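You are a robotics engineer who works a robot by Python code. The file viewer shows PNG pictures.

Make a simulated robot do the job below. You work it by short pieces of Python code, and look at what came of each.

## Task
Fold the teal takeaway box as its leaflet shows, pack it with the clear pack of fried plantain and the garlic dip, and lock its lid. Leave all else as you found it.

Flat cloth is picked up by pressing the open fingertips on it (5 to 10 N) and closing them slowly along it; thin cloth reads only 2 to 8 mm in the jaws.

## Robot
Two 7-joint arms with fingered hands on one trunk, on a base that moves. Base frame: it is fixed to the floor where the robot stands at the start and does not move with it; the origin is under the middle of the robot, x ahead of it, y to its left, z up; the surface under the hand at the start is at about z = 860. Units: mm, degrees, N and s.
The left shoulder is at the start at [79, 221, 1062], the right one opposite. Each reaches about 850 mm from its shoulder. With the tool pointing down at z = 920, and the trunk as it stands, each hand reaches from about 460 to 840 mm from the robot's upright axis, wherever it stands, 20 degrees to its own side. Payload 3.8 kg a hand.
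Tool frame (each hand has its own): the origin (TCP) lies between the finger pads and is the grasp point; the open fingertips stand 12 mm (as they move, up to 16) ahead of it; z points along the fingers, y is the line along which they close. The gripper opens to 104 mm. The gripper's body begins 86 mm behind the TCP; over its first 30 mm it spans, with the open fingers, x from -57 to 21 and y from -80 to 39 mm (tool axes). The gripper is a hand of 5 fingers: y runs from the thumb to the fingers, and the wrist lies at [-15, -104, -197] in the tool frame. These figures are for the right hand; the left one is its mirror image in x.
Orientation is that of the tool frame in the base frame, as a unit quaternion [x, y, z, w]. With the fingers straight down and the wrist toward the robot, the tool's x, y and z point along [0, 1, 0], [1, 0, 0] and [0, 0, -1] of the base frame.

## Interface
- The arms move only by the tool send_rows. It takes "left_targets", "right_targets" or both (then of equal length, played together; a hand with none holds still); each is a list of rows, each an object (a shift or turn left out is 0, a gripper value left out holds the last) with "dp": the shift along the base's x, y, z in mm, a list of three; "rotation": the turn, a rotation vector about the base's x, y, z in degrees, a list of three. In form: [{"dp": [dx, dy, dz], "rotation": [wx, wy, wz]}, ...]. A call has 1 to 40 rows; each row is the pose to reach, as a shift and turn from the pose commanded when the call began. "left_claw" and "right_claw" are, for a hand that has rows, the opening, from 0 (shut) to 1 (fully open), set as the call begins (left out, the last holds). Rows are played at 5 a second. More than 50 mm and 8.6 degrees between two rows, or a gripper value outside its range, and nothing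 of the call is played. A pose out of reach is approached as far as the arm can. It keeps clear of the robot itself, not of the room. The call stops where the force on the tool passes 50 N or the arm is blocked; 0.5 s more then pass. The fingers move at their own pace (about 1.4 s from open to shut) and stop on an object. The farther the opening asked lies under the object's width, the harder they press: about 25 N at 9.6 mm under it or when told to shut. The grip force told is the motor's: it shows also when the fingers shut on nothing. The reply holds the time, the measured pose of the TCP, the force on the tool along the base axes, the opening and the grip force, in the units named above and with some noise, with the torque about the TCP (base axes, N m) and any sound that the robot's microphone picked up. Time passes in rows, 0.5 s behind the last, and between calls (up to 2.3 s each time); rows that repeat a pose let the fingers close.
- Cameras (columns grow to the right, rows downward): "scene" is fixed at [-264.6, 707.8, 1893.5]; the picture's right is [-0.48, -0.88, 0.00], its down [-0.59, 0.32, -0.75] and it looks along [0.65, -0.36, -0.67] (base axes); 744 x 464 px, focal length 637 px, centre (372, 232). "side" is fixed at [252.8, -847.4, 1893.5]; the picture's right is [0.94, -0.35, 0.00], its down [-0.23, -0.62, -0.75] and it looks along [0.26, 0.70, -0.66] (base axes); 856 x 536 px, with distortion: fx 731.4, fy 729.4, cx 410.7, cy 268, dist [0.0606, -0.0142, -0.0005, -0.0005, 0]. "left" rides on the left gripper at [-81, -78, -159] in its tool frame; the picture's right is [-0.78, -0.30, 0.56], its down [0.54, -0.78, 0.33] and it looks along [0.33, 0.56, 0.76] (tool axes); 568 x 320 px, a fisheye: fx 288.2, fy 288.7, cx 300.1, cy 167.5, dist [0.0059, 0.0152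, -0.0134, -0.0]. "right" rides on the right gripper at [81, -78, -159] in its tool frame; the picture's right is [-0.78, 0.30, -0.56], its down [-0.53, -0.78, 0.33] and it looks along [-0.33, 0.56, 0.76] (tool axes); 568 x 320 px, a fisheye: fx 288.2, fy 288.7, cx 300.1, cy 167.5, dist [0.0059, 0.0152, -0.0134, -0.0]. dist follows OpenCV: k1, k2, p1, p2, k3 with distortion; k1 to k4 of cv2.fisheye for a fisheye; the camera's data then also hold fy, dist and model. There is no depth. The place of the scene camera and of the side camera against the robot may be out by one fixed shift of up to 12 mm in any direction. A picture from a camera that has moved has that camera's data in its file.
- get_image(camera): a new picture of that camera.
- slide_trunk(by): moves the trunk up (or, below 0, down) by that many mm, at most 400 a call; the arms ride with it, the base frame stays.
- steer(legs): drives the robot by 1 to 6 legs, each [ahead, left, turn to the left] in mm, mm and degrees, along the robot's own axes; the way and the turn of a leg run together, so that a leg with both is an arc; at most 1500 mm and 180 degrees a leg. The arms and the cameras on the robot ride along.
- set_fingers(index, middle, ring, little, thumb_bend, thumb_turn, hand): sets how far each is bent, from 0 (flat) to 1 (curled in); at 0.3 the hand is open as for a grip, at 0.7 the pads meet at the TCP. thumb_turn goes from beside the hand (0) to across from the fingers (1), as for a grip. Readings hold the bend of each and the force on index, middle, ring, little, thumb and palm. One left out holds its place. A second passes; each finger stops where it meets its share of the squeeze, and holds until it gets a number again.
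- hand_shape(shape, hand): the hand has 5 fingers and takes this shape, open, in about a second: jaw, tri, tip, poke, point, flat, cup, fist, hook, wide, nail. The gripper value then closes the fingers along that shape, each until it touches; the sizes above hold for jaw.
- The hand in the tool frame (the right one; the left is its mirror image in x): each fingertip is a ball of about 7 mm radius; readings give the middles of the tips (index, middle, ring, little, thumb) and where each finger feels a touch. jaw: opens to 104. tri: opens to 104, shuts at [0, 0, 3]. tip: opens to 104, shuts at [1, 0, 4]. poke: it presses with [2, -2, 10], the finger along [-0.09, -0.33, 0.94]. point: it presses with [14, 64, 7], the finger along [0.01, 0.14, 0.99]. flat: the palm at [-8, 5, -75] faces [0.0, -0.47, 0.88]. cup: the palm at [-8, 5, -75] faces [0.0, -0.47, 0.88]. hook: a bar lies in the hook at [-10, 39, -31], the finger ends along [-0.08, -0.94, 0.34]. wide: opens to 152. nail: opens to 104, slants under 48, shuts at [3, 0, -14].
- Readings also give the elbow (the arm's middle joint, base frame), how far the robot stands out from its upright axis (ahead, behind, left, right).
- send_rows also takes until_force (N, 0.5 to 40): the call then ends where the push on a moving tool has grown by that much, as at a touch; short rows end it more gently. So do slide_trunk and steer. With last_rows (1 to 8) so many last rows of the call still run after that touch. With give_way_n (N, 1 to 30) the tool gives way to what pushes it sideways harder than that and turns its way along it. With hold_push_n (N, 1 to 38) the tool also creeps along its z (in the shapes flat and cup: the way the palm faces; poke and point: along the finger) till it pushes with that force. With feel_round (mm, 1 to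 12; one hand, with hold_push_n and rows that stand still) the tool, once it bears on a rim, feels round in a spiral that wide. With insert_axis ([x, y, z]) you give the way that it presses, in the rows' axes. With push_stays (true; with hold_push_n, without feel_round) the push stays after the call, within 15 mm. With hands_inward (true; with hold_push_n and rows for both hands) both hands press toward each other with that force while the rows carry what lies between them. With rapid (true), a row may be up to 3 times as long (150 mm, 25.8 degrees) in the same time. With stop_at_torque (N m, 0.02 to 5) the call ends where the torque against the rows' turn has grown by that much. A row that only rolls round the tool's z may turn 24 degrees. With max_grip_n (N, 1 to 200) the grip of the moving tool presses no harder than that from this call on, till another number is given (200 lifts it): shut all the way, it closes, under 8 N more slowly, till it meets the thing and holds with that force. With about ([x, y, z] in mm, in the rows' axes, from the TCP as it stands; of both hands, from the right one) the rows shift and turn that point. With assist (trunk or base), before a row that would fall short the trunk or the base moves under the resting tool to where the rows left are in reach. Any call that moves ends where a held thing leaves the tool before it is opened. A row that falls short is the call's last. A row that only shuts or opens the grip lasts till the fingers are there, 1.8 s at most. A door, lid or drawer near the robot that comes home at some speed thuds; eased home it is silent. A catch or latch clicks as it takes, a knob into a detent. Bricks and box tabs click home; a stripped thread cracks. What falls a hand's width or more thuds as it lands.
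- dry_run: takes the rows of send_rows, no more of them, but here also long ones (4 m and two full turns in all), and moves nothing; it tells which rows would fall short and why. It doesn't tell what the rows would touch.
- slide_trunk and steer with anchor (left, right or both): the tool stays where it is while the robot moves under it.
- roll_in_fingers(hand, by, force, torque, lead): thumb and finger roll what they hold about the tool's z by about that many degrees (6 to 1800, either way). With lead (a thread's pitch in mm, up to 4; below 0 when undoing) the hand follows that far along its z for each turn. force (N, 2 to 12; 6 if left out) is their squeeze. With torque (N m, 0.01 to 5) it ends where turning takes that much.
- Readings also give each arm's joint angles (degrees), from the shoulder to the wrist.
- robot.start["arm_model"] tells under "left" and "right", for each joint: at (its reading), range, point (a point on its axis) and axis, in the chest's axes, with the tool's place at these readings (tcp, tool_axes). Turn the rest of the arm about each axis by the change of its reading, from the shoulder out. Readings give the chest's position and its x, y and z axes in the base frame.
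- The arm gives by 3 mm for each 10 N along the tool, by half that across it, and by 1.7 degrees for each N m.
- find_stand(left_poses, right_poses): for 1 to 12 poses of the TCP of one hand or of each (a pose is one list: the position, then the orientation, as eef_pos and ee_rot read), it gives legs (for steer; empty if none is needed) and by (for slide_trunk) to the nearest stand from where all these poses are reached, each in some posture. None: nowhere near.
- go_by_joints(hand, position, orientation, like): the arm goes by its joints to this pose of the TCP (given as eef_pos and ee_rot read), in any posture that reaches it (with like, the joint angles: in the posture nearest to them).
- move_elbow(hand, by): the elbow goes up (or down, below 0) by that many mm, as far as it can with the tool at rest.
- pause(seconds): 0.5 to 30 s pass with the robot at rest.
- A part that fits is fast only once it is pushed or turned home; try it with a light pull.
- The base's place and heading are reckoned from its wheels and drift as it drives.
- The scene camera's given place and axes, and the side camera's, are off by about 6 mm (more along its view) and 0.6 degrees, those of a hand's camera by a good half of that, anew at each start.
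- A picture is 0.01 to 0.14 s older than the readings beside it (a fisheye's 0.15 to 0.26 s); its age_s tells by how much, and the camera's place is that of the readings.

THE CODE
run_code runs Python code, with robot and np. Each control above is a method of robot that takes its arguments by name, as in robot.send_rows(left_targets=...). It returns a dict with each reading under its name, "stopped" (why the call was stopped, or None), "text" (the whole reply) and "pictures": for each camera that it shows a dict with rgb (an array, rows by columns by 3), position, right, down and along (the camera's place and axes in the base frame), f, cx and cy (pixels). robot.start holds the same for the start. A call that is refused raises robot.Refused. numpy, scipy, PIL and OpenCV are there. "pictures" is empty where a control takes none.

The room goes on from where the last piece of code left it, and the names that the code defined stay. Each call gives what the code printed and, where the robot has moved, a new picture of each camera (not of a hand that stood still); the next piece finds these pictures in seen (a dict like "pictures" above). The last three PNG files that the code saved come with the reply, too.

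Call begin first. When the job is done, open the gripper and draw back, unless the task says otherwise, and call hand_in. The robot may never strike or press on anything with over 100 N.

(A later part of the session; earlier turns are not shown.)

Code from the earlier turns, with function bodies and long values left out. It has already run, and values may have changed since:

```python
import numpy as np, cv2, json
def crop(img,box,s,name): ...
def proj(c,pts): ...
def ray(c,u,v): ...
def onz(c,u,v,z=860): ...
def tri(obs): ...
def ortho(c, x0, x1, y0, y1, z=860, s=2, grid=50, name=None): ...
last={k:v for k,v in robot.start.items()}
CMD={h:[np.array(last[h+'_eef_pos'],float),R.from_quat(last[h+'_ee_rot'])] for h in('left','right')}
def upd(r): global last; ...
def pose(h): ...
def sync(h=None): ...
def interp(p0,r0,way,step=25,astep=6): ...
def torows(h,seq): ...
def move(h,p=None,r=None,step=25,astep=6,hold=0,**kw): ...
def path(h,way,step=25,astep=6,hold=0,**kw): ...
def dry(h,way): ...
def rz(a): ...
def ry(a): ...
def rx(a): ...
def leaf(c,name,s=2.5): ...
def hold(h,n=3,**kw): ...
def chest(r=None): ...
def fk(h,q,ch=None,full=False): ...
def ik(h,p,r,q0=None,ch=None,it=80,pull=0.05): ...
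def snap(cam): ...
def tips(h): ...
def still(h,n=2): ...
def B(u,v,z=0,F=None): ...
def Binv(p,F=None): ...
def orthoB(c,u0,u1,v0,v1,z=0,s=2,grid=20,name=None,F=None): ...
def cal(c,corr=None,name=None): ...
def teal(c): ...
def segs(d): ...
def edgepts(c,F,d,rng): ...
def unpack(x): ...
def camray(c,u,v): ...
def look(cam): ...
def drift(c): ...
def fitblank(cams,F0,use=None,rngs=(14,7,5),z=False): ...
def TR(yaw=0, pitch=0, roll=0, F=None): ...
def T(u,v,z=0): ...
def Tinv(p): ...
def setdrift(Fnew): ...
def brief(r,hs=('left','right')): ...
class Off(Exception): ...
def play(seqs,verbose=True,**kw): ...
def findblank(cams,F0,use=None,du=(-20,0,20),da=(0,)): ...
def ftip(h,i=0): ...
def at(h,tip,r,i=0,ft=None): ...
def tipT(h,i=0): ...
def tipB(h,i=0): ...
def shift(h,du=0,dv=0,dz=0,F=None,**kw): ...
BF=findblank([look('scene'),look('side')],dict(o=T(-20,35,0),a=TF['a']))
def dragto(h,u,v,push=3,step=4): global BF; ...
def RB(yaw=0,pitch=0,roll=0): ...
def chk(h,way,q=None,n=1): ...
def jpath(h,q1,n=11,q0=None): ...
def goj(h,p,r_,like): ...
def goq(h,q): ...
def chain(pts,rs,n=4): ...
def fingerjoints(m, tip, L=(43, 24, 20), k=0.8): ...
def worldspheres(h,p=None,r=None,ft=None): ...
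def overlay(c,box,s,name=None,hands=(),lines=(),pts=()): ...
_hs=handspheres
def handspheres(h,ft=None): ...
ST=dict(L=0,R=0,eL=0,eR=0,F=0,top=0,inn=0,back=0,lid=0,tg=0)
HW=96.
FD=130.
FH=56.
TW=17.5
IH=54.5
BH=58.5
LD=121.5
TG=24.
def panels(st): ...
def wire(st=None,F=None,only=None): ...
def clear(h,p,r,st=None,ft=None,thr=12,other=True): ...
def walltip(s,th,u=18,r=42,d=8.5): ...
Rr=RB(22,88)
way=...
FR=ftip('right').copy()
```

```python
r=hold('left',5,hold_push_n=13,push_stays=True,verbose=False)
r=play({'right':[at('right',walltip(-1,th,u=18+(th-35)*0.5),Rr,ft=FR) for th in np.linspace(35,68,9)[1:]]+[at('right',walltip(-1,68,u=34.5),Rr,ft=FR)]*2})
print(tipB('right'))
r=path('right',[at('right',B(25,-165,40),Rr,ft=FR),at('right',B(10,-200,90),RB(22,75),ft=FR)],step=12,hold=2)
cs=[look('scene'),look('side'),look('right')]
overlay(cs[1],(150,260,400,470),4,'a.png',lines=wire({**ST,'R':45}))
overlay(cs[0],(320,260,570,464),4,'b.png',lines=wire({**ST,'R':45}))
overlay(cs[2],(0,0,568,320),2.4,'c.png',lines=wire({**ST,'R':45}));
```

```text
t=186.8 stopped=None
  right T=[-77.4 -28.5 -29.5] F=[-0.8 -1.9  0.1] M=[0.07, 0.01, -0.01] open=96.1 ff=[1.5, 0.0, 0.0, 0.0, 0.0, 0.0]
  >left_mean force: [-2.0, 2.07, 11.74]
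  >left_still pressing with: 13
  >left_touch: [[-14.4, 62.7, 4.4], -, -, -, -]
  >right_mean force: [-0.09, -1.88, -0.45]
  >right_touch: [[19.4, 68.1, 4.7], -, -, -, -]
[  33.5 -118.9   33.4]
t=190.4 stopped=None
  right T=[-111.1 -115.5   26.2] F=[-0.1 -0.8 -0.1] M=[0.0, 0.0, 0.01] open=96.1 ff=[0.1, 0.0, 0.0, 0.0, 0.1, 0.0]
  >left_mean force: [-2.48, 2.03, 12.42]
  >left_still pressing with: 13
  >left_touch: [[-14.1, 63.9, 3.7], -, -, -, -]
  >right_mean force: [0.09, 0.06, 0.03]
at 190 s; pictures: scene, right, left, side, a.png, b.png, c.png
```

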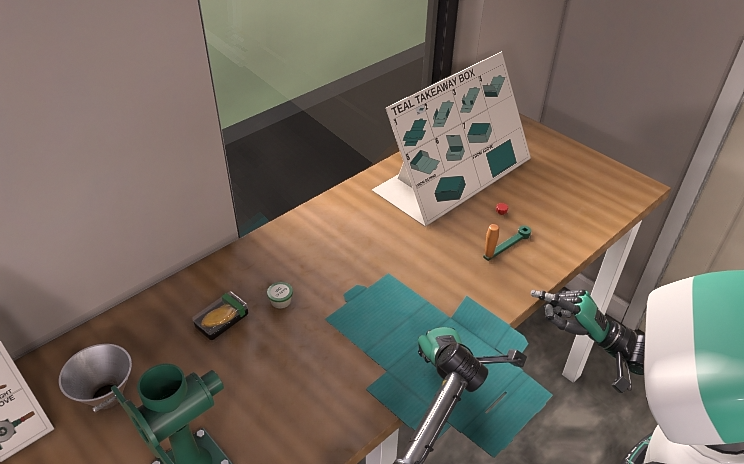

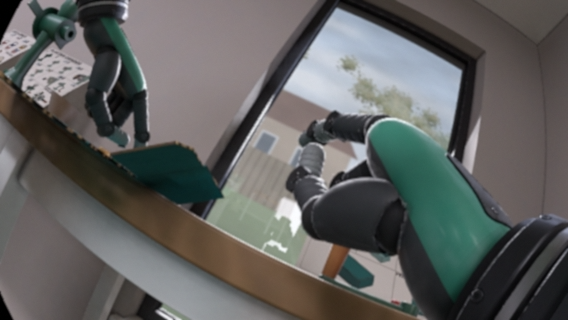

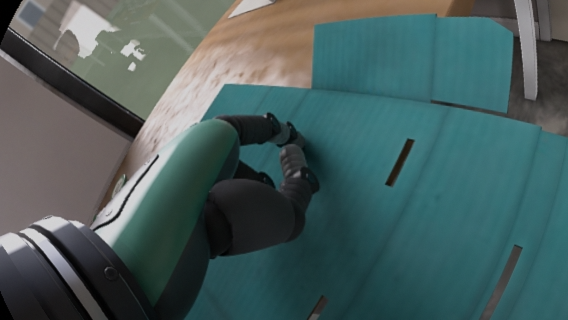

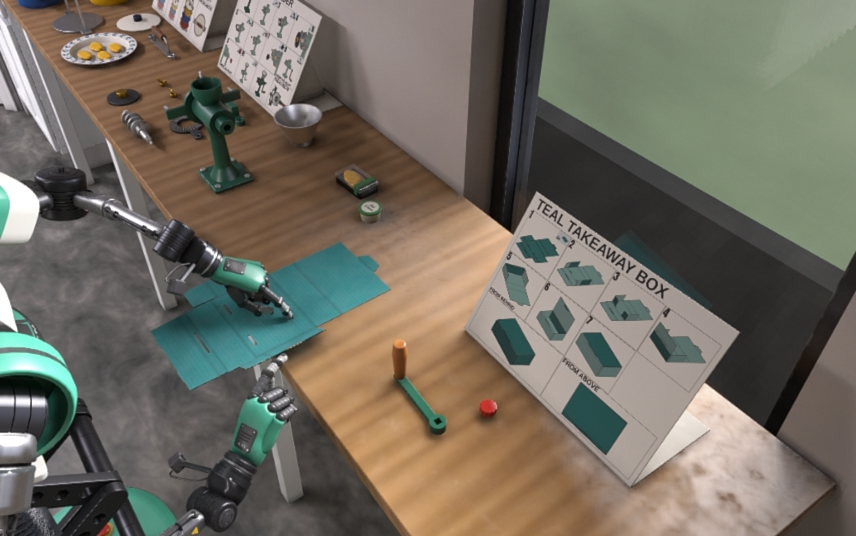

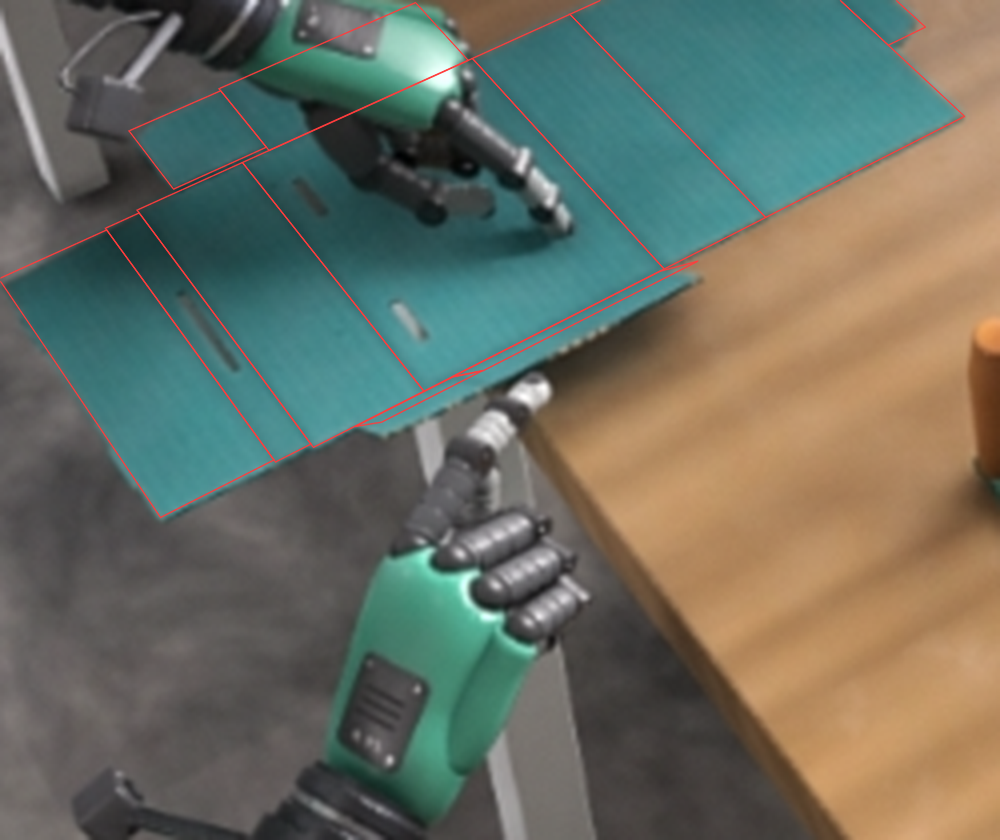

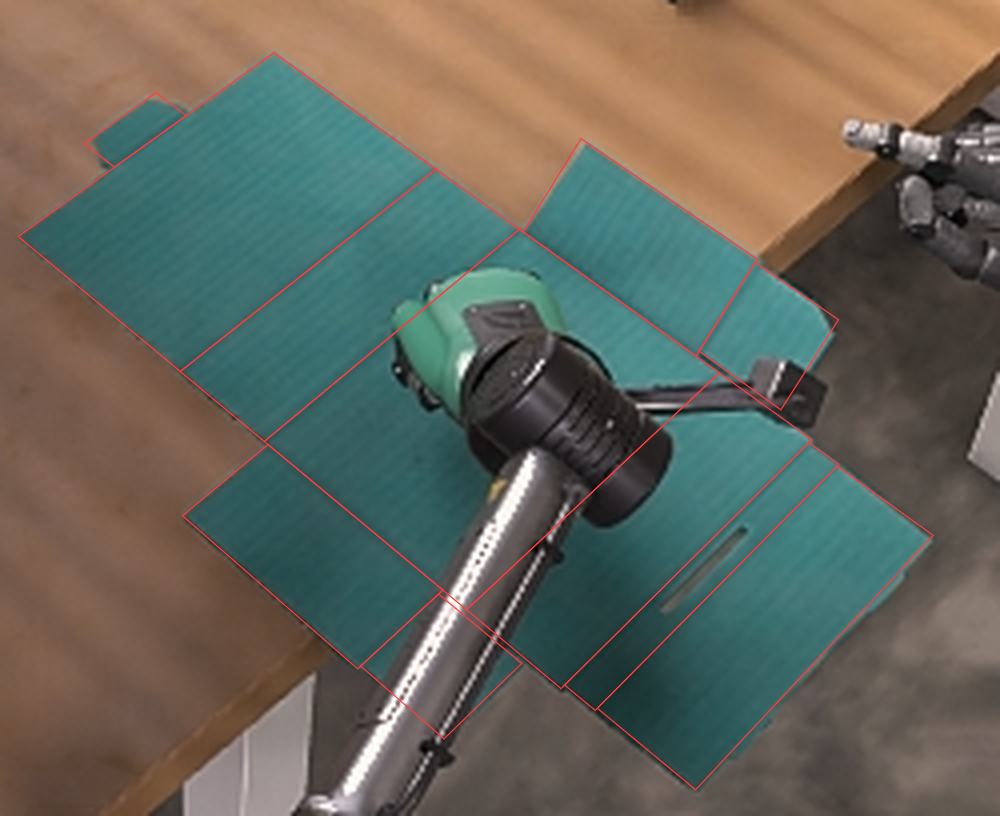

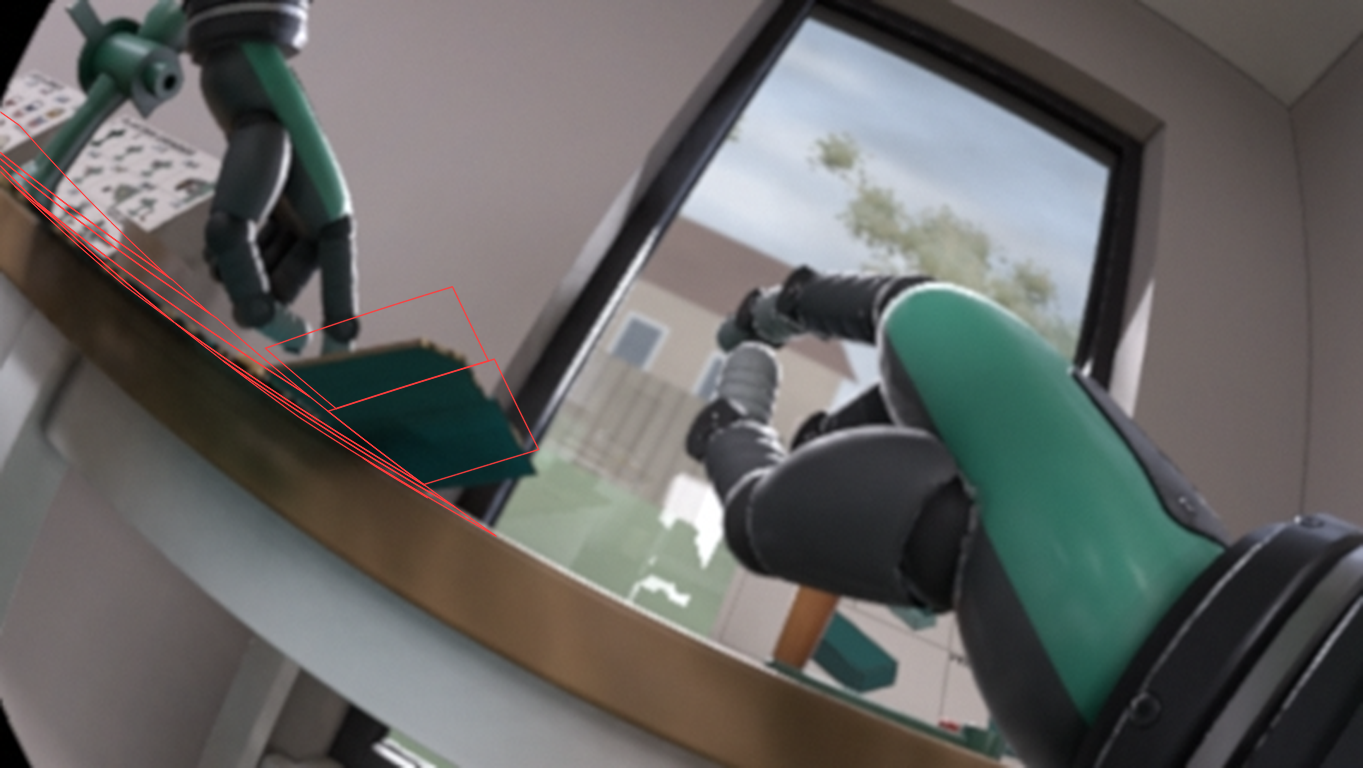

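```python
ST['R']=36
for yaw,pit in((40,45),(45,38)):
    Rr2=RB(yaw,pit);print(yaw,pit)
    for th in(25,40,60,80,100,122):
        p,r_=at('right',walltip(-1,th,u=72,r=46),Rr2,ft=FR);print(th,clear('right',p,r_,{**ST,'R':max(th,36)},thr=20))
Rr2=RB(42,42)
way=[at('right',B(30,-200,100),RB(30,60),ft=FR),at('right',B(50,-185,60),Rr2,ft=FR),at('right',B(68,-165,22),Rr2,ft=FR)]
for p,r_ in interp(*CMD['right'],way,40,15): print(Binv(p),clear('right',p,r_,thr=20))
full=way+[at('right',walltip(-1,th,u=72,r=46),Rr2,ft=FR) for th in(40,60,90,122)]
dry('right',full);chk('right',full)
```

```text
40 45
25 ['R:index8 6', 'TABLE:middle6 -9']
40 ['R:index8 -0', 'TABLE:middle8 -4']
60 ['R:index12 3', 'TABLE:middle8 8']
80 ['R:index12 2', 'TABLE:middle8 16']
100 ['R:index12 1', 'TABLE:middle8 19']
122 ['R:index12 1', 'eR:thumb8 19', 'TABLE:middle8 16']
45 38
25 ['R:index8 5', 'TABLE:thumb8 -7']
40 ['R:index9 -1', 'TABLE:thumb8 3']
60 ['R:index12 3', 'TABLE:thumb8 15']
80 ['R:index12 2']
100 ['R:index12 2']
122 ['R:index12 1']
[   4.6 -223.1   37.1] []
[   9.4 -227.5   45.3] []
[  16.8 -227.    31.5] []
[  24.1 -226.5   17.7] []
[  33.1 -216.5   -1.3] ['TABLE:ring8 19']
[  42.1 -206.5  -20.3] ['R:index12 19', 'TABLE:middle8 -0']
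every row is in reach
right fingertips at the last pose, as now bent (base frame): [[365.0, 136.0, 902.0], [338.0, 47.0, 899.0], [348.0, 35.0, 902.0], [357.0, 26.0, 903.0], [340.0, 103.0, 901.0]]
[-36.6  55.9  21.5 128.6  18.2  18.2  34.7] 0.0 0.0 elbow [-593.5 -348.1  116.9] wrist [-284.5 -253.5   53.6]
[-37.9  74.8  27.2 121.8 -15.7  18.5  81. ] 0.0 0.0 elbow [-528.4 -385.4  180.1] wrist [-229.2 -277.8   94.5]
[ -9.9  76.9  -5.8 116.9  -1.2  15.5  63.5] 0.0 0.0 elbow [-495.1 -383.7  166.8] wrist [-211.7 -257.3   56.5]
[  2.9  76.4 -19.1 118.9   2.3  10.5  59.6] 0.0 0.0 elbow [-481.3 -381.5  160.8] wrist [-208.5 -229.    57.1]
[  6.5  78.1 -22.  121.2   7.3   8.1  56.5] 0.0 0.0 elbow [-476.2 -383.3  168.6] wrist [-208.7 -218.6   69.6]
[ 14.4  77.5 -28.9 123.9   9.5   3.7  54.9] 0.0 0.0 elbow [-467.6 -381.9  166.5] wrist [-209.3 -196.8   80. ]
[ 21.1  74.  -36.  125.1  10.3  -0.9  52. ] 0.0 0.0 elbow [-457.4 -375.8  150.5] wrist [-210.  -171.1   77.6]
at 190 s; pictures: scene, side
```

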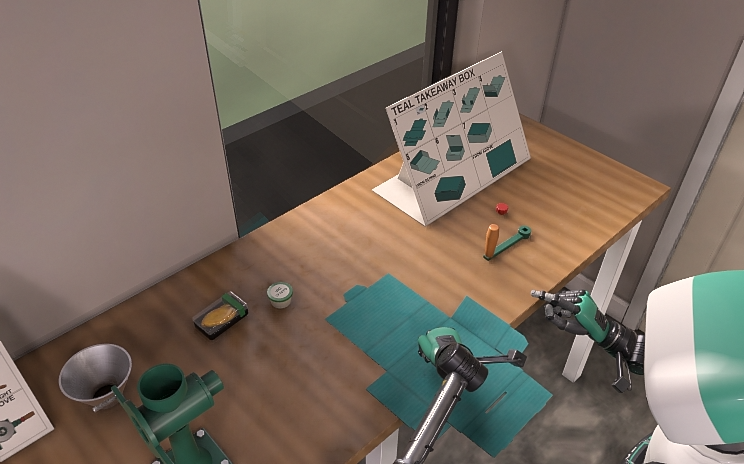

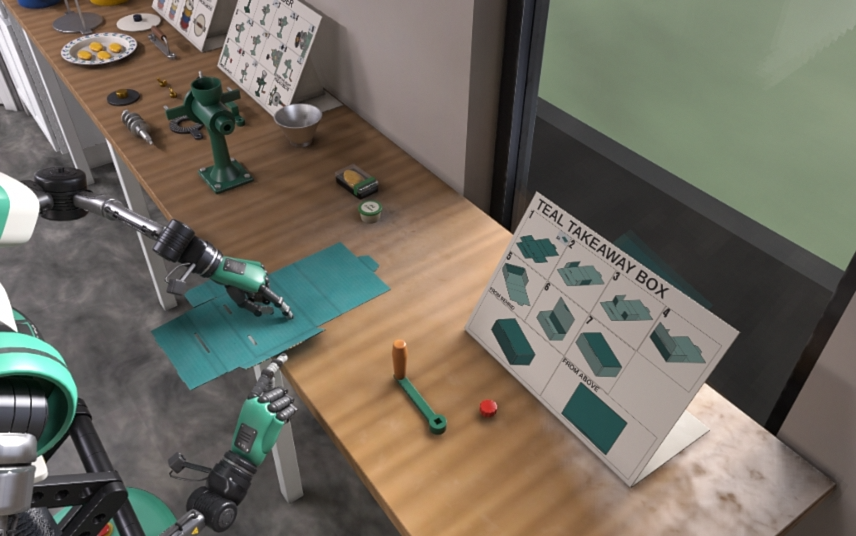

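```python
Rr2=RB(45,28)
way=[at('right',B(30,-200,100),RB(30,55),ft=FR),at('right',B(55,-180,70),Rr2,ft=FR),at('right',B(70,-165,24),Rr2,ft=FR),at('right',B(72,-140,23),Rr2,ft=FR)]
for p,r_ in interp(*CMD['right'],way,40,15): print(Binv(p),clear('right',p,r_,thr=20))
path('right',way[:3],step=20,hold=1)
r=play({'right':[at('right',B(72,v,23),Rr2,ft=FR) for v in(-158,-152,-146,-140)]+[at('right',walltip(-1,th,u=72,r=46),Rr2,ft=FR) for th in np.linspace(45,90,10)]+[at('right',walltip(-1,90,u=72,r=46),Rr2,ft=FR)]*2})
print(tipB('right'),last['right_joint angles'])
overlay(look('side'),(150,260,400,470),4,'a.png',lines=wire({**ST,'R':90}))
overlay(look('left'),(0,0,568,320),2.4,'b.png',lines=wire({**ST,'R':90}));
```

```text
[   2.6 -224.2   38.6] []
[   5.4 -229.8   48.2] []
[  11.9 -229.5   45.6] []
[  18.5 -229.3   43. ] []
[  25.1 -229.    40.3] []
[  32.6 -221.5   17.3] []
[  40.1 -214.    -5.7] ['R:index12 18', 'TABLE:thumb8 16']
[  42.1 -189.    -6.7] ['R:index9 -4', 'TABLE:thumb8 15']
t=193.5 stopped=None
  right T=[ -70.8 -110.8   -8. ] F=[-0.6 -0.2 -0.6] M=[-0.01, 0.0, -0.02] open=96.1 ff=[0.2, 0.0, 0.1, 0.0, 0.1, 0.1]
  >left_still pressing with: 13
  >left_touch: [[-17.0, 64.5, 3.7], -, -, -, -]
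t=197.2 stopped=None
  right T=[-72.1 -49.3  14.8] F=[ 0.1 -1.3 -0.8] M=[0.05, 0.03, -0.03] open=0.0 ff=[1.3, 0.1, 0.0, 0.0, 0.0, 0.1]
  >left_mean force: [-1.48, 1.66, 12.79]
  >left_still pressing with: 13
  >left_touch: [[-16.1, 63.8, 5.6], -, -, -, -]
  >right_mean force: [0.23, -1.34, -0.52]
  >right_touch: [[19.7, 68.6, 4.7], -, -, -, -]
[  71.3 -104.4   46. ] [-42.5, 102.1, 30.4, 124.4, -45.0, 2.7, 126.6]
at 197 s; pictures: scene, right, left, side, a.png, b.png
```

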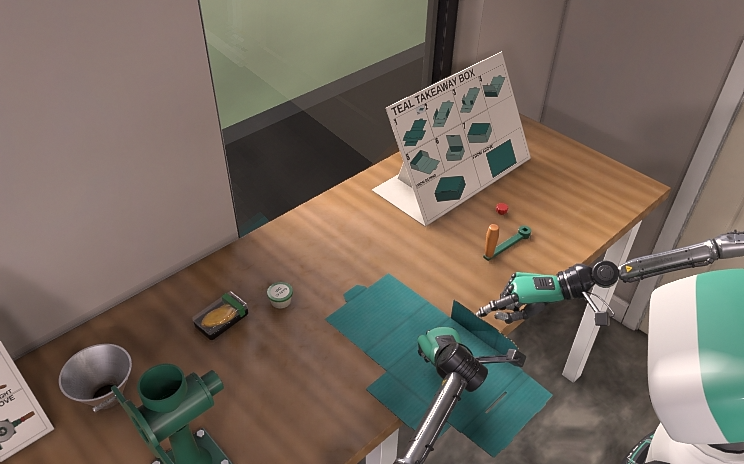

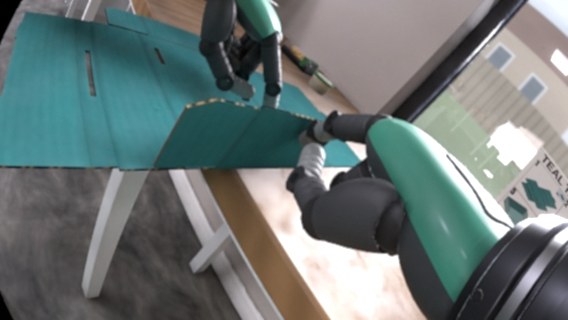

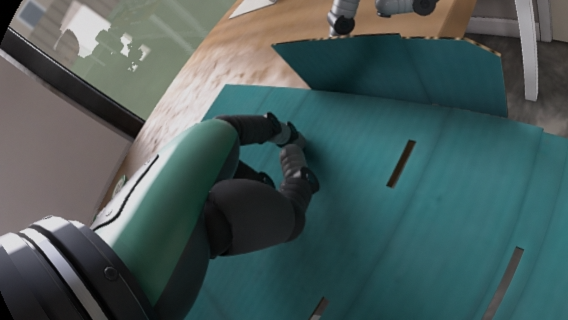

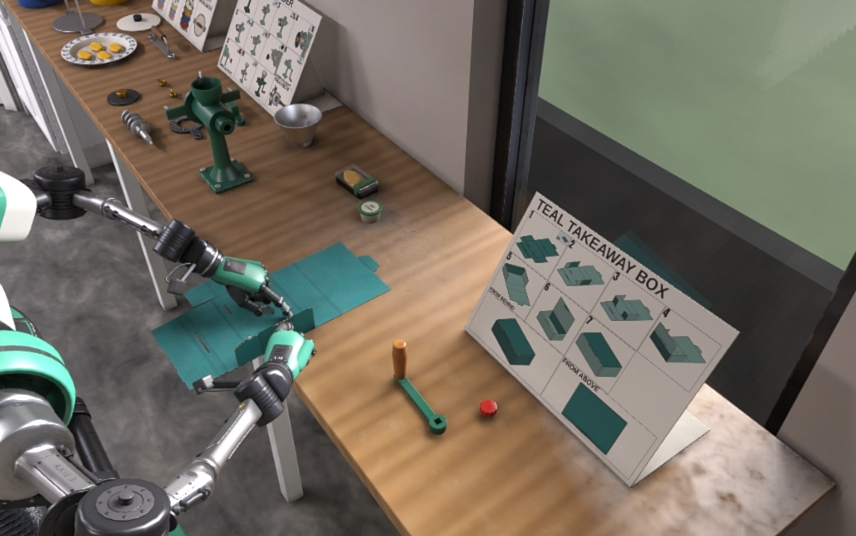

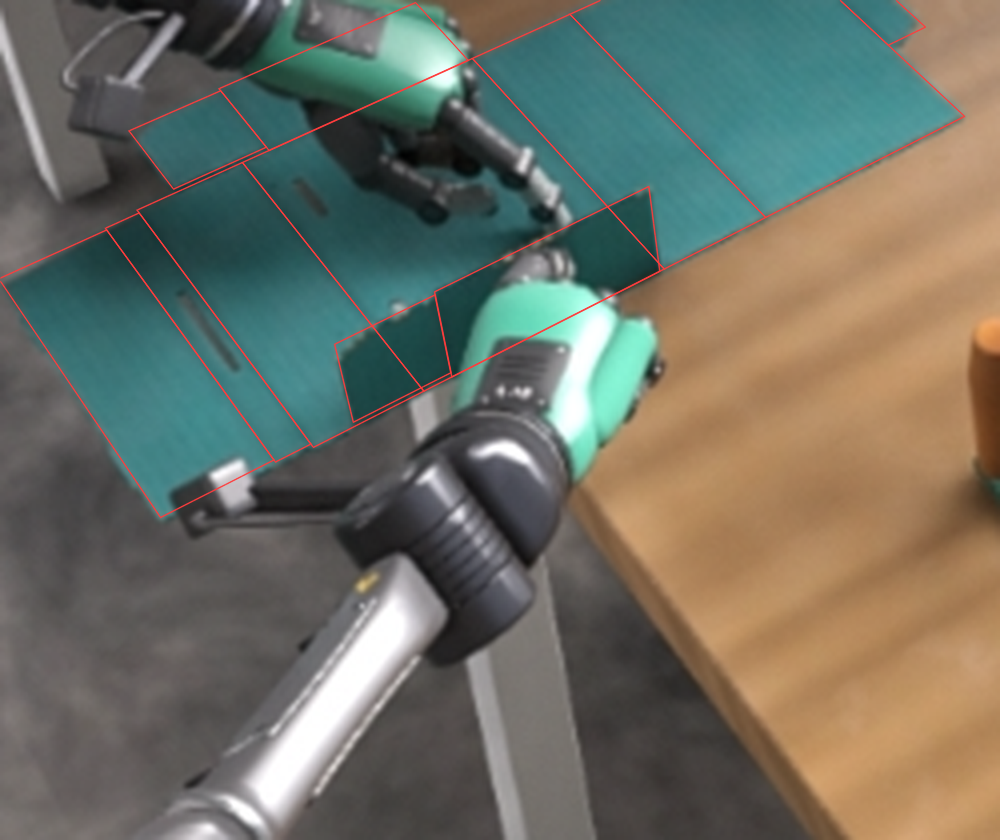

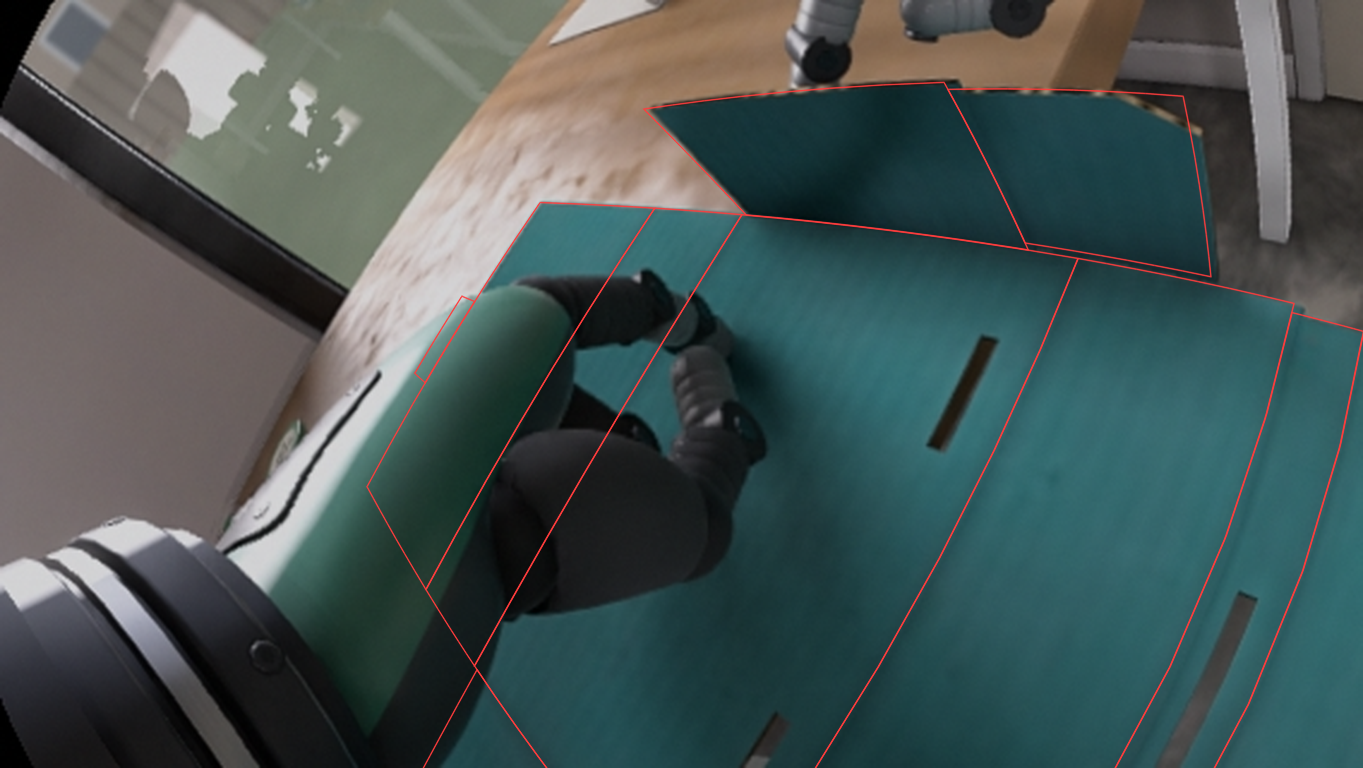

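```python
def overbend(h,s,Rh,ft,th0,th1,back=70,u=72,r=46):
    n=int(abs(th1-th0)/4)+2
    play({h:[at(h,walltip(s,th,u=u,r=r),Rh,ft=ft) for th in np.linspace(th0,th1,n)]+[at(h,walltip(s,th1,u=u,r=r),Rh,ft=ft)]*3})
    print('tip',tipB(h))
    play({h:[at(h,walltip(s,th,u=u,r=r),Rh,ft=ft) for th in np.linspace(th1,back,8)]+[at(h,walltip(s,back,u=u,r=r),Rh,ft=ft)]*3},verbose=False)
overbend('right',-1,Rr2,FR,90,118)
def angfan(c,key,angs,box,s,name,st=None):
    st=st or ST
    L=[]
    for a in angs: L+=wire({**st,key:a},only=[key])
    return overlay(c,box,s,name,lines=L)
angfan(look('left'),'R',(80,90,100),(240,0,568,140),4,'a.png')
angfan(look('right'),'R',(80,90,100),(130,40,400,200),4,'b.png');
```

```text
t=200.1 stopped=None
  right T=[-71.8 -26.8  12.7] F=[-0.1 -0.6  0.6] M=[0.07, 0.01, -0.05] open=96.2 ff=[1.2, 0.1, 0.0, 0.1, 0.0, 0.0]
  >left_mean force: [-1.95, 1.84, 12.69]
  >left_still pressing with: 13
  >left_touch: [[-13.9, 62.3, 4.9], -, -, -, -]
  >right_mean force: [0.84, -0.94, 0.28]
  >right_touch: [[19.5, 68.2, 5.9], -, -, -, -]
tip [ 71.7 -82.9  43.6]
at 202 s; pictures: scene, right, left, side, a.png, b.png
```

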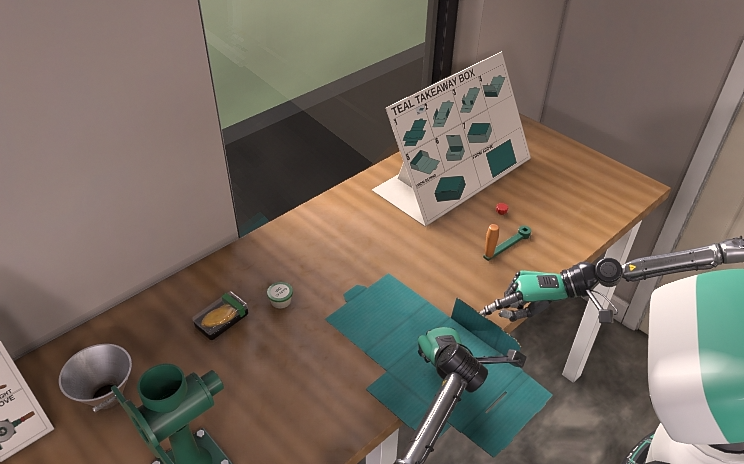

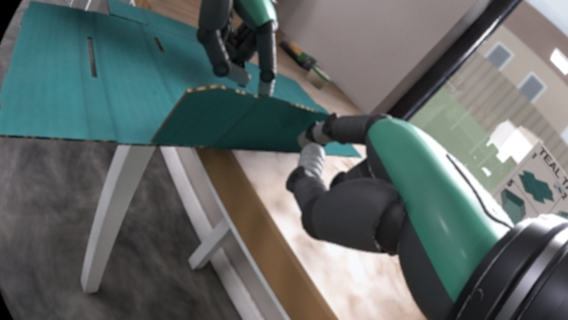

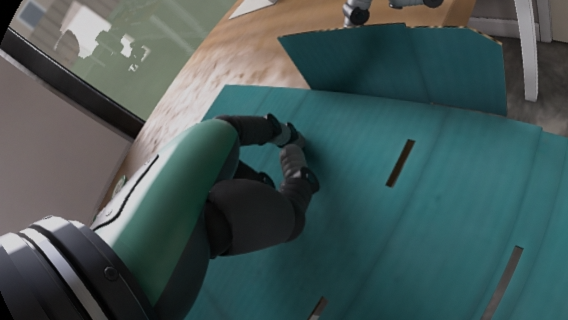

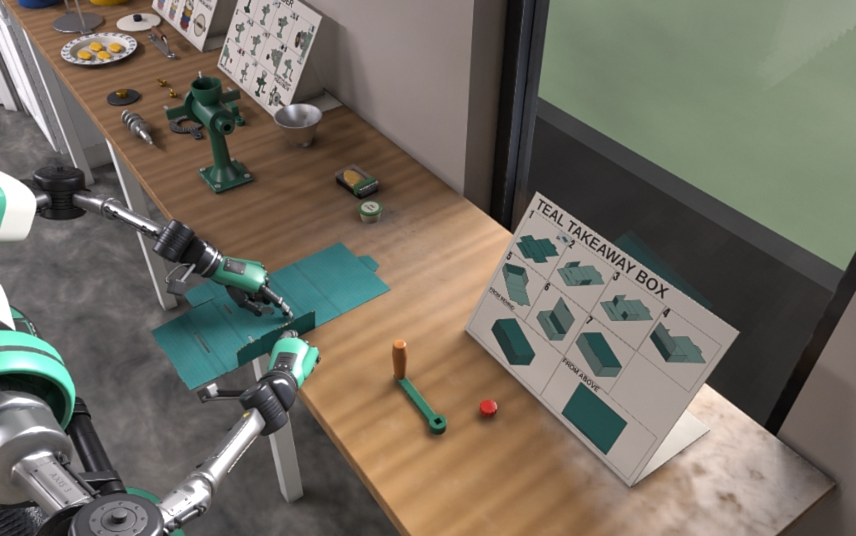

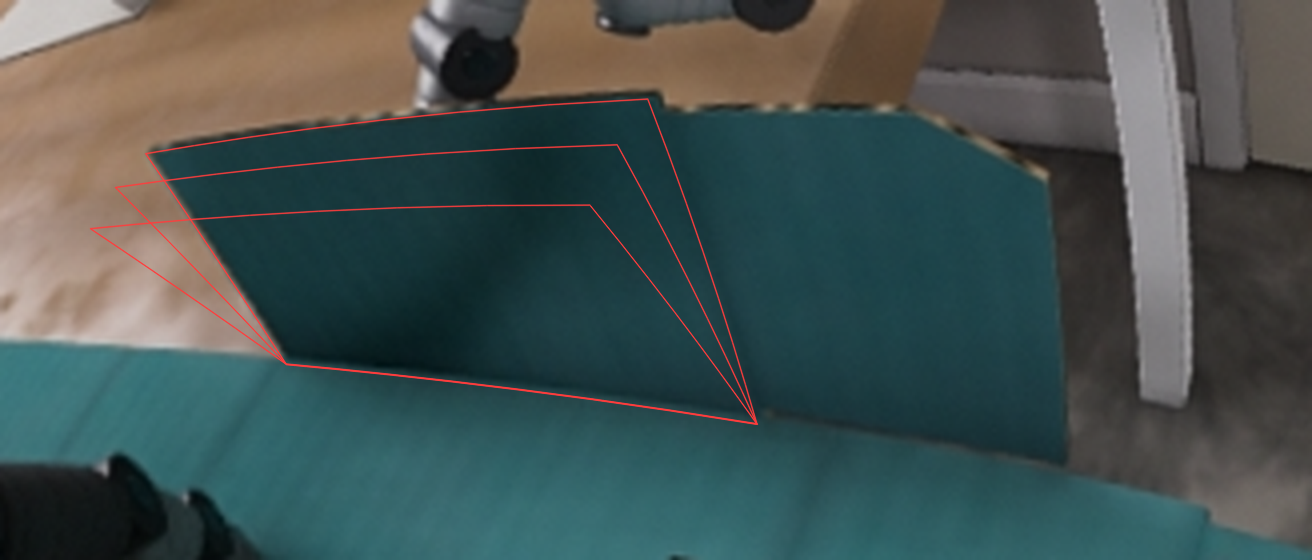

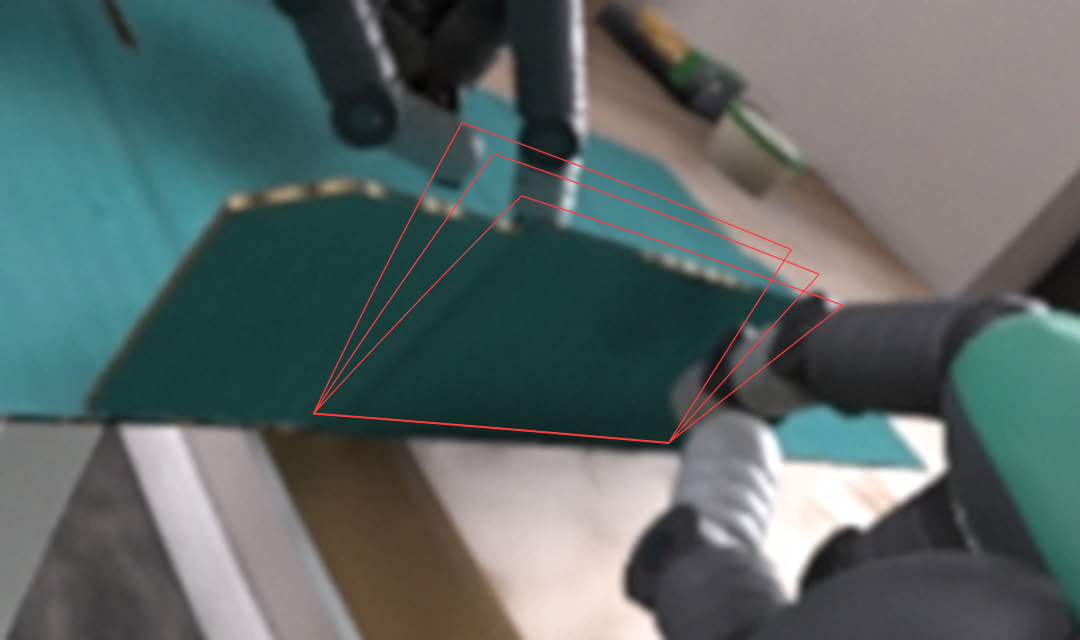

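```python
print(clear('left',*pose('left'),{**ST,'R':131},thr=20))
overbend('right',-1,Rr2,FR,75,129,back=75)
angfan(look('left'),'R',(80,90,100),(240,0,568,140),4,'a.png');
```

```text
['floor:index12 -2', 'R:index6 17', 'TABLE:index12 -0']
t=206.2 stopped=None
  right T=[-72.2 -19.7   9.1] F=[-0.4 -2.3  0.5] M=[0.08, 0.01, -0.01] open=0.2 ff=[1.1, 0.0, 0.1, 0.1, 0.1, 0.0]
  >left_mean force: [-0.53, 0.43, 13.1]
  >left_still pressing with: 13
  >left_touch: [[-15.2, 64.2, 5.2], -, -, -, -]
  >right_mean force: [0.58, -1.12, 0.77]
  >right_touch: [[18.9, 69.1, 5.4], -, -, -, -]
tip [ 72.2 -75.3  39.5]
at 209 s; pictures: scene, right, side, a.png
```

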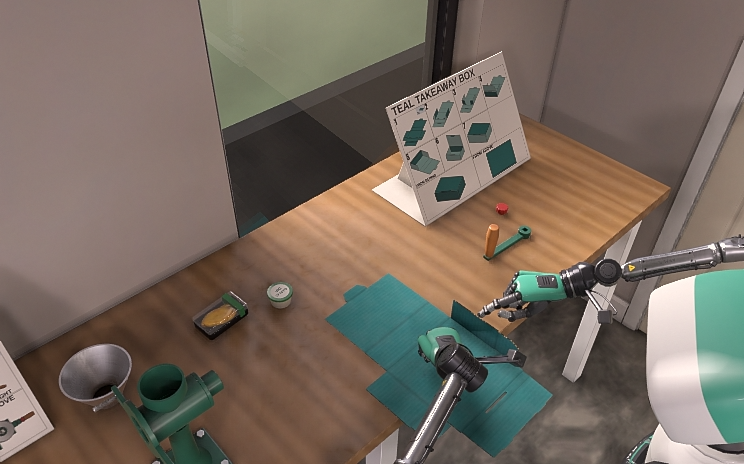

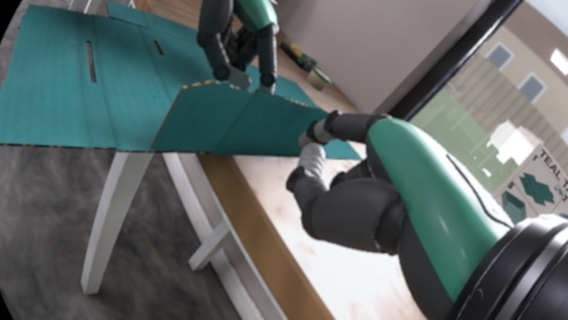

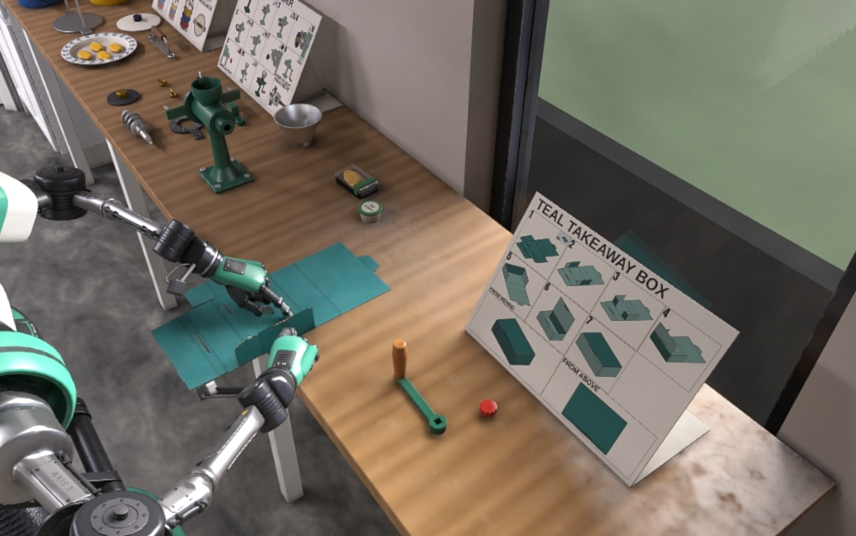

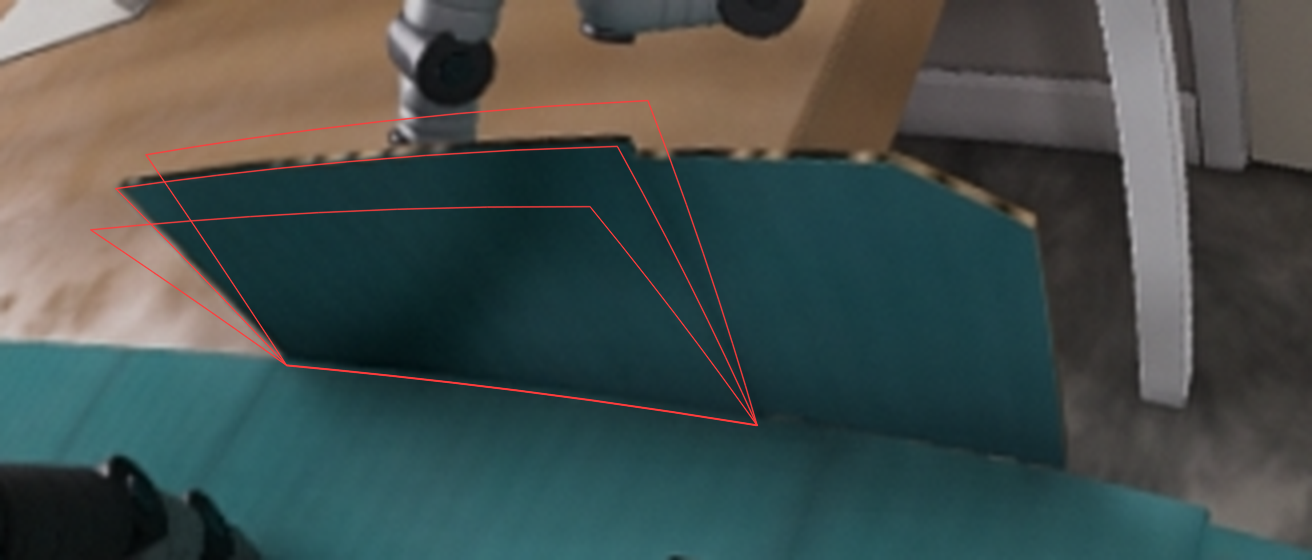

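```python
ST['R']=89.5
sync('left')
print(last['right_joint angles'])
path('right',[at('right',B(65,-135,50),Rr2,ft=FR),at('right',B(65,-150,130),RB(40,20),ft=FR)],step=20,verbose=False)
shift('left',dz=15,step=5,verbose=False)
FL=ftip('left').copy()
path('left',[at('left',B(100,-30,110),RB(-35,8),ft=FL),at('left',B(60,200,160),RB(-25,20),ft=FL)],step=30,hold=1)
print(last['left_joint angles'],last['right_joint angles'])
Rh=RB(35,8)
way=[at('right',B(100,-60,130),Rh,ft=FR),at('right',B(100,40,110),Rh,ft=FR),at('right',B(100,40,14),Rh,ft=FR)]
dry('right',way);chk('right',way)
for p,r_ in interp(*CMD['right'],way,40,15): print(Binv(p),clear('right',p,r_,thr=20))
```

```text
[-43.9, 99.2, 32.5, 123.6, -45.1, 5.5, 124.6]
t=215.3 stopped=None
  left T=[-108.   339.8  137. ] F=[ 0.7 -0.8 -1.5] M=[-0.02, -0.02, -0.02] open=0.0 ff=[0.0, 0.0, 0.1, 0.0, 0.0, 0.1]
[76.3, 95.1, -55.0, 141.1, 72.3, -45.6, 33.3] [11.1, 118.1, -8.3, 129.0, -35.6, 12.3, 139.9]
right hand would fall short: row 1, 2, 3 (row 1: joint 2, 7 at its end (1 is at the shoulder); short by 10.0 mm and 1.0 degrees; another posture of the arm reaches the last pose; with assist the robot looks for a place from which the rows are in reach)
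right fingertips at the last pose, as now bent (base frame): [[359.0, 258.0, 874.0], [330.0, 183.0, 922.0], [340.0, 172.0, 926.0], [348.0, 163.0, 929.0], [334.0, 233.0, 896.0]]
[ -5.9 145.   13.5 123.4 -12.5   6.9 152.1] 15.3 9.0 elbow [-399.  -262.9  467.7] wrist [-155.  -117.6  301.1]
[-29.9 145.   44.7 120.8  77.1 -27.1  60. ] 6.3 1.4 elbow [-316.8 -251.4  419.6] wrist [-155.8    1.8  283.9]
[-50.  143.6  48.9 120.3  48.3 -31.8  75. ] 0.0 0.0 elbow [-270.5 -256.3  346.9] wrist [-157.4    7.8  186.1]
[  37.6 -168.   112.7] []
[  47.  -137.5  116.9] []
[  56.5 -107.   121.2] []
[ 56.5 -73.6 114.5] []
[ 56.5 -40.3 107.9] []
[ 56.5  -7.  101.2] []
[56.5 -7.  69.2] []
[56.5 -7.  37.2] []
[56.5 -7.   5.2] ['floor:index12 7', 'TABLE:index12 9']
at 215 s; pictures: scene, right, left, side
```

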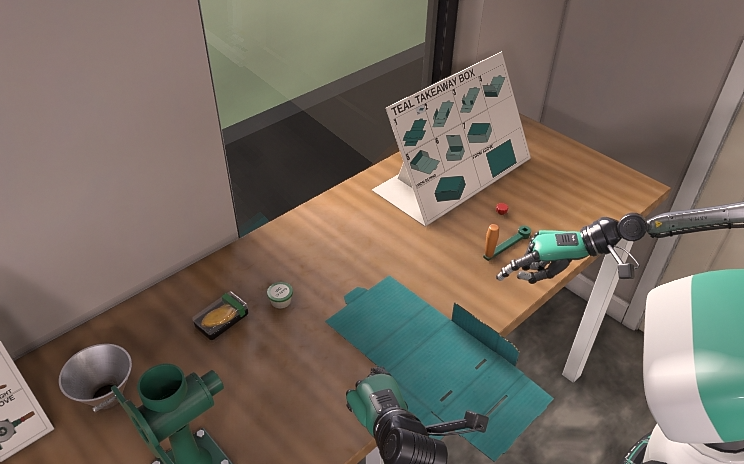

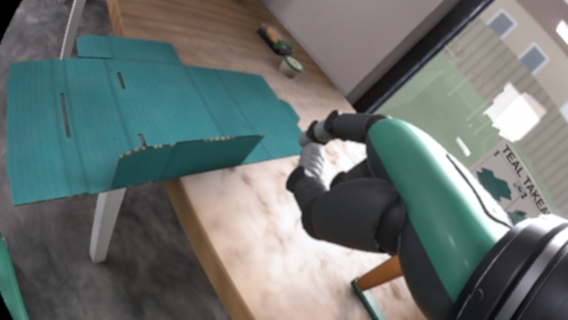

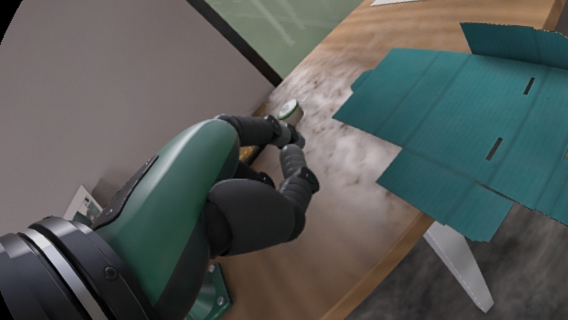

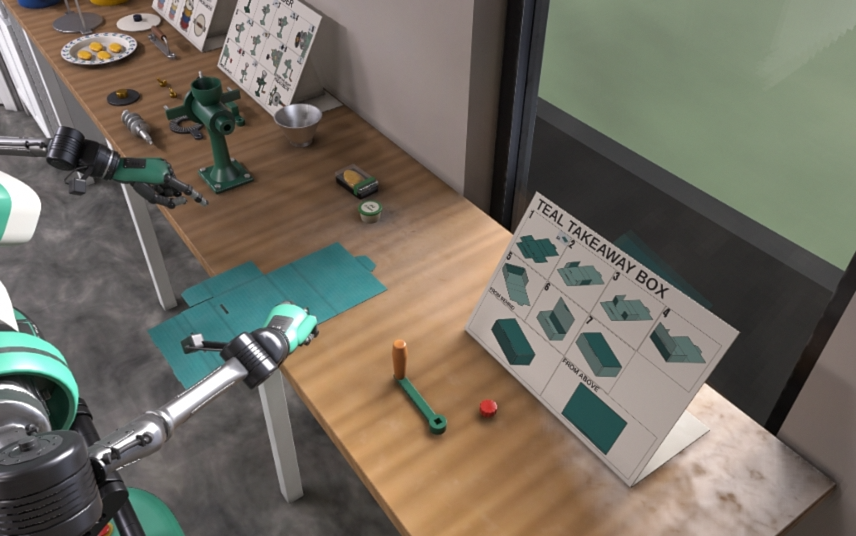

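```python
def ik0(h,p,r_,q0):
    q,e1,e2,pts=ik(h,p,r_,q0,pull=0.0);print(q,round(e1,1),round(e2,1),'elbow',Tinv(pts[3]));return q
pR,rR=at('right',B(100,-60,130),Rh,ft=FR)
qR=ik0('right',pR,rR,[60,60,-45,120,65,-55,45]);jpath('right',qR,6)
pL,rL=at('left',B(-5,230,110),RB(-22,78),ft=FL)
qL=ik0('left',pL,rL,[-15,55,5,125,22,30,15]);jpath('left',qL,9)
```

```text
[ 72.4  58.2 -47.7 123.4  70.2 -70.5  22.1] 0.0 0.0 elbow [-335.9 -337.8  178.4]
0.0 tcp [-83.3 -95.2 107.5] tip [-48.9 -46.1 129.2] cam [-232.6 -120.2  230. ] wrist [-197.  -217.1  256.7] elbow [-467.7 -360.8  377.1]
0.2 tcp [ -21.5 -118.8  183.4] tip [ 12. -85. 226.] cam [-205. -128.  248.] wrist [-198.4 -233.9  257.4] elbow [-484.6 -384.   320.8]
0.4 tcp [  16.7 -157.6  210.4] tip [  53.  -138.9  259.5] cam [-168.9 -124.7  259.4] wrist [-190.6 -229.   254.9] elbow [-475.8 -393.3  262.8]
0.6 tcp [  30.2 -154.6  184.1] tip [  75.4 -142.   227.4] cam [-140.6 -101.3  261. ] wrist [-175.4 -202.   258.3] elbow [-443.4 -388.3  214.2]
0.8 tcp [  8.9 -89.9 142.7] tip [ 61.2 -66.7 170.9] cam [-142.1  -50.9  259.3] wrist [-160.2 -155.   273.9] elbow [-393.5 -369.4  184.2]
1.0 tcp [-58.5  -2.2 121.2] tip [-17.2  45.6 130.1] cam [-186.6    3.7  267.8] wrist [-154.6  -92.2  302.1] elbow [-335.9 -337.8  178.4]
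[-35.4  35.6   9.4 130.7  24.1  32.4   7.8] 0.0 0.0 elbow [-647.9  514.5   60.2]
0.0 tcp [-108.   337.9  137.1] tip [-58.9 301.4 155.7] cam [-253.8  312.6  263.6] wrist [-249.1  415.3  292.4] elbow [-493.2  633.9  259.6]
0.1 tcp [-95.  280.3 128.4] tip [-55.7 237.1 154.5] cam [-254.5  292.   239.5] wrist [-233.3  394.   262.5] elbow [-459.7  631.9  238.3]
0.2 tcp [-91.3 230.2 126.1] tip [-61.7 185.7 161.2] cam [-257.6  277.4  215.9] wrist [-223.8  377.7  229.7] elbow [-438.9  625.7  203.5]
0.4 tcp [-91.3 197.2 129.8] tip [-69.5 156.6 174.3] cam [-261.2  269.5  191.9] wrist [-220.3  368.   194.7] elbow [-434.9  615.5  161. ]
0.5 tcp [-90.4 187.4 134.6] tip [-74.2 154.4 186.9] cam [-264.7  268.5  165.5] wrist [-222.8  366.3  157.4] elbow [-449.6  601.7  117.5]
0.6 tcp [-88.5 202.7 132.7] tip [-76.2 178.  190.5] cam [-269.5  274.5  134.7] wrist [-232.6  373.1  117.3] elbow [-482.4  584.4   80.1]
0.8 tcp [-90.7 239.7 118.4] tip [-81.2 221.7 179.1] cam [-278.4  287.5   98.2] wrist [-252.2  388.2   74.8] elbow [-530.   563.9   55.2]
0.9 tcp [-105.1  291.7   91. ] tip [-97.2 276.5 152.5] cam [-296.1  307.5   56.3] wrist [-285.1  410.8   32.2] elbow [-587.4  540.5   47.6]
1.0 tcp [-138.4  350.2   55.5] tip [-130.3  332.8  116.5] cam [-327.6  334.2   12.2] wrist [-334.2  439.2   -5.8] elbow [-647.9  514.5   60.2]
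at 215 s; pictures: none, as the robot has not moved
```

```python
goj('left',pL,rL,qL);goj('right',pR,rR,qR)
cs=[look('scene'),look('side')]
USE=[0,1,2,3,4,5,6,10,11,12]
BF=findblank(cs,BF,use=USE,du=(0,))
print('edge at left wall',Binv(T(-81,Tinv(B(20,140))[1])))
```

```text
Traceback (most recent call last):
  File "code43", line 2, in <module>
    goj('left',pL,rL,qL);goj('right',pR,rR,qR)
    ~~~^^^^^^^^^^^^^^^^^
  File "code29", line 4, in goj
    r=upd(robot.go_by_joints(hand=h,position=[float(x) for x in p],orientation=[float(x) for x in r_.as_quat()],like=[float(x) for x in like]))
          ~~~~~~~~~~~~~~~~~~^^^^^^^^^^^^^^^^^^^^^^^^^^^^^^^^^^^^^^^^^^^^^^^^^^^^^^^^^^^^^^^^^^^^^^^^^^^^^^^^^^^^^^^^^^^^^^^^^^^^^^^^^^^^^^^^^^
Refused: it found no way there; nothing moved
at 215 s; pictures: scene, side
```

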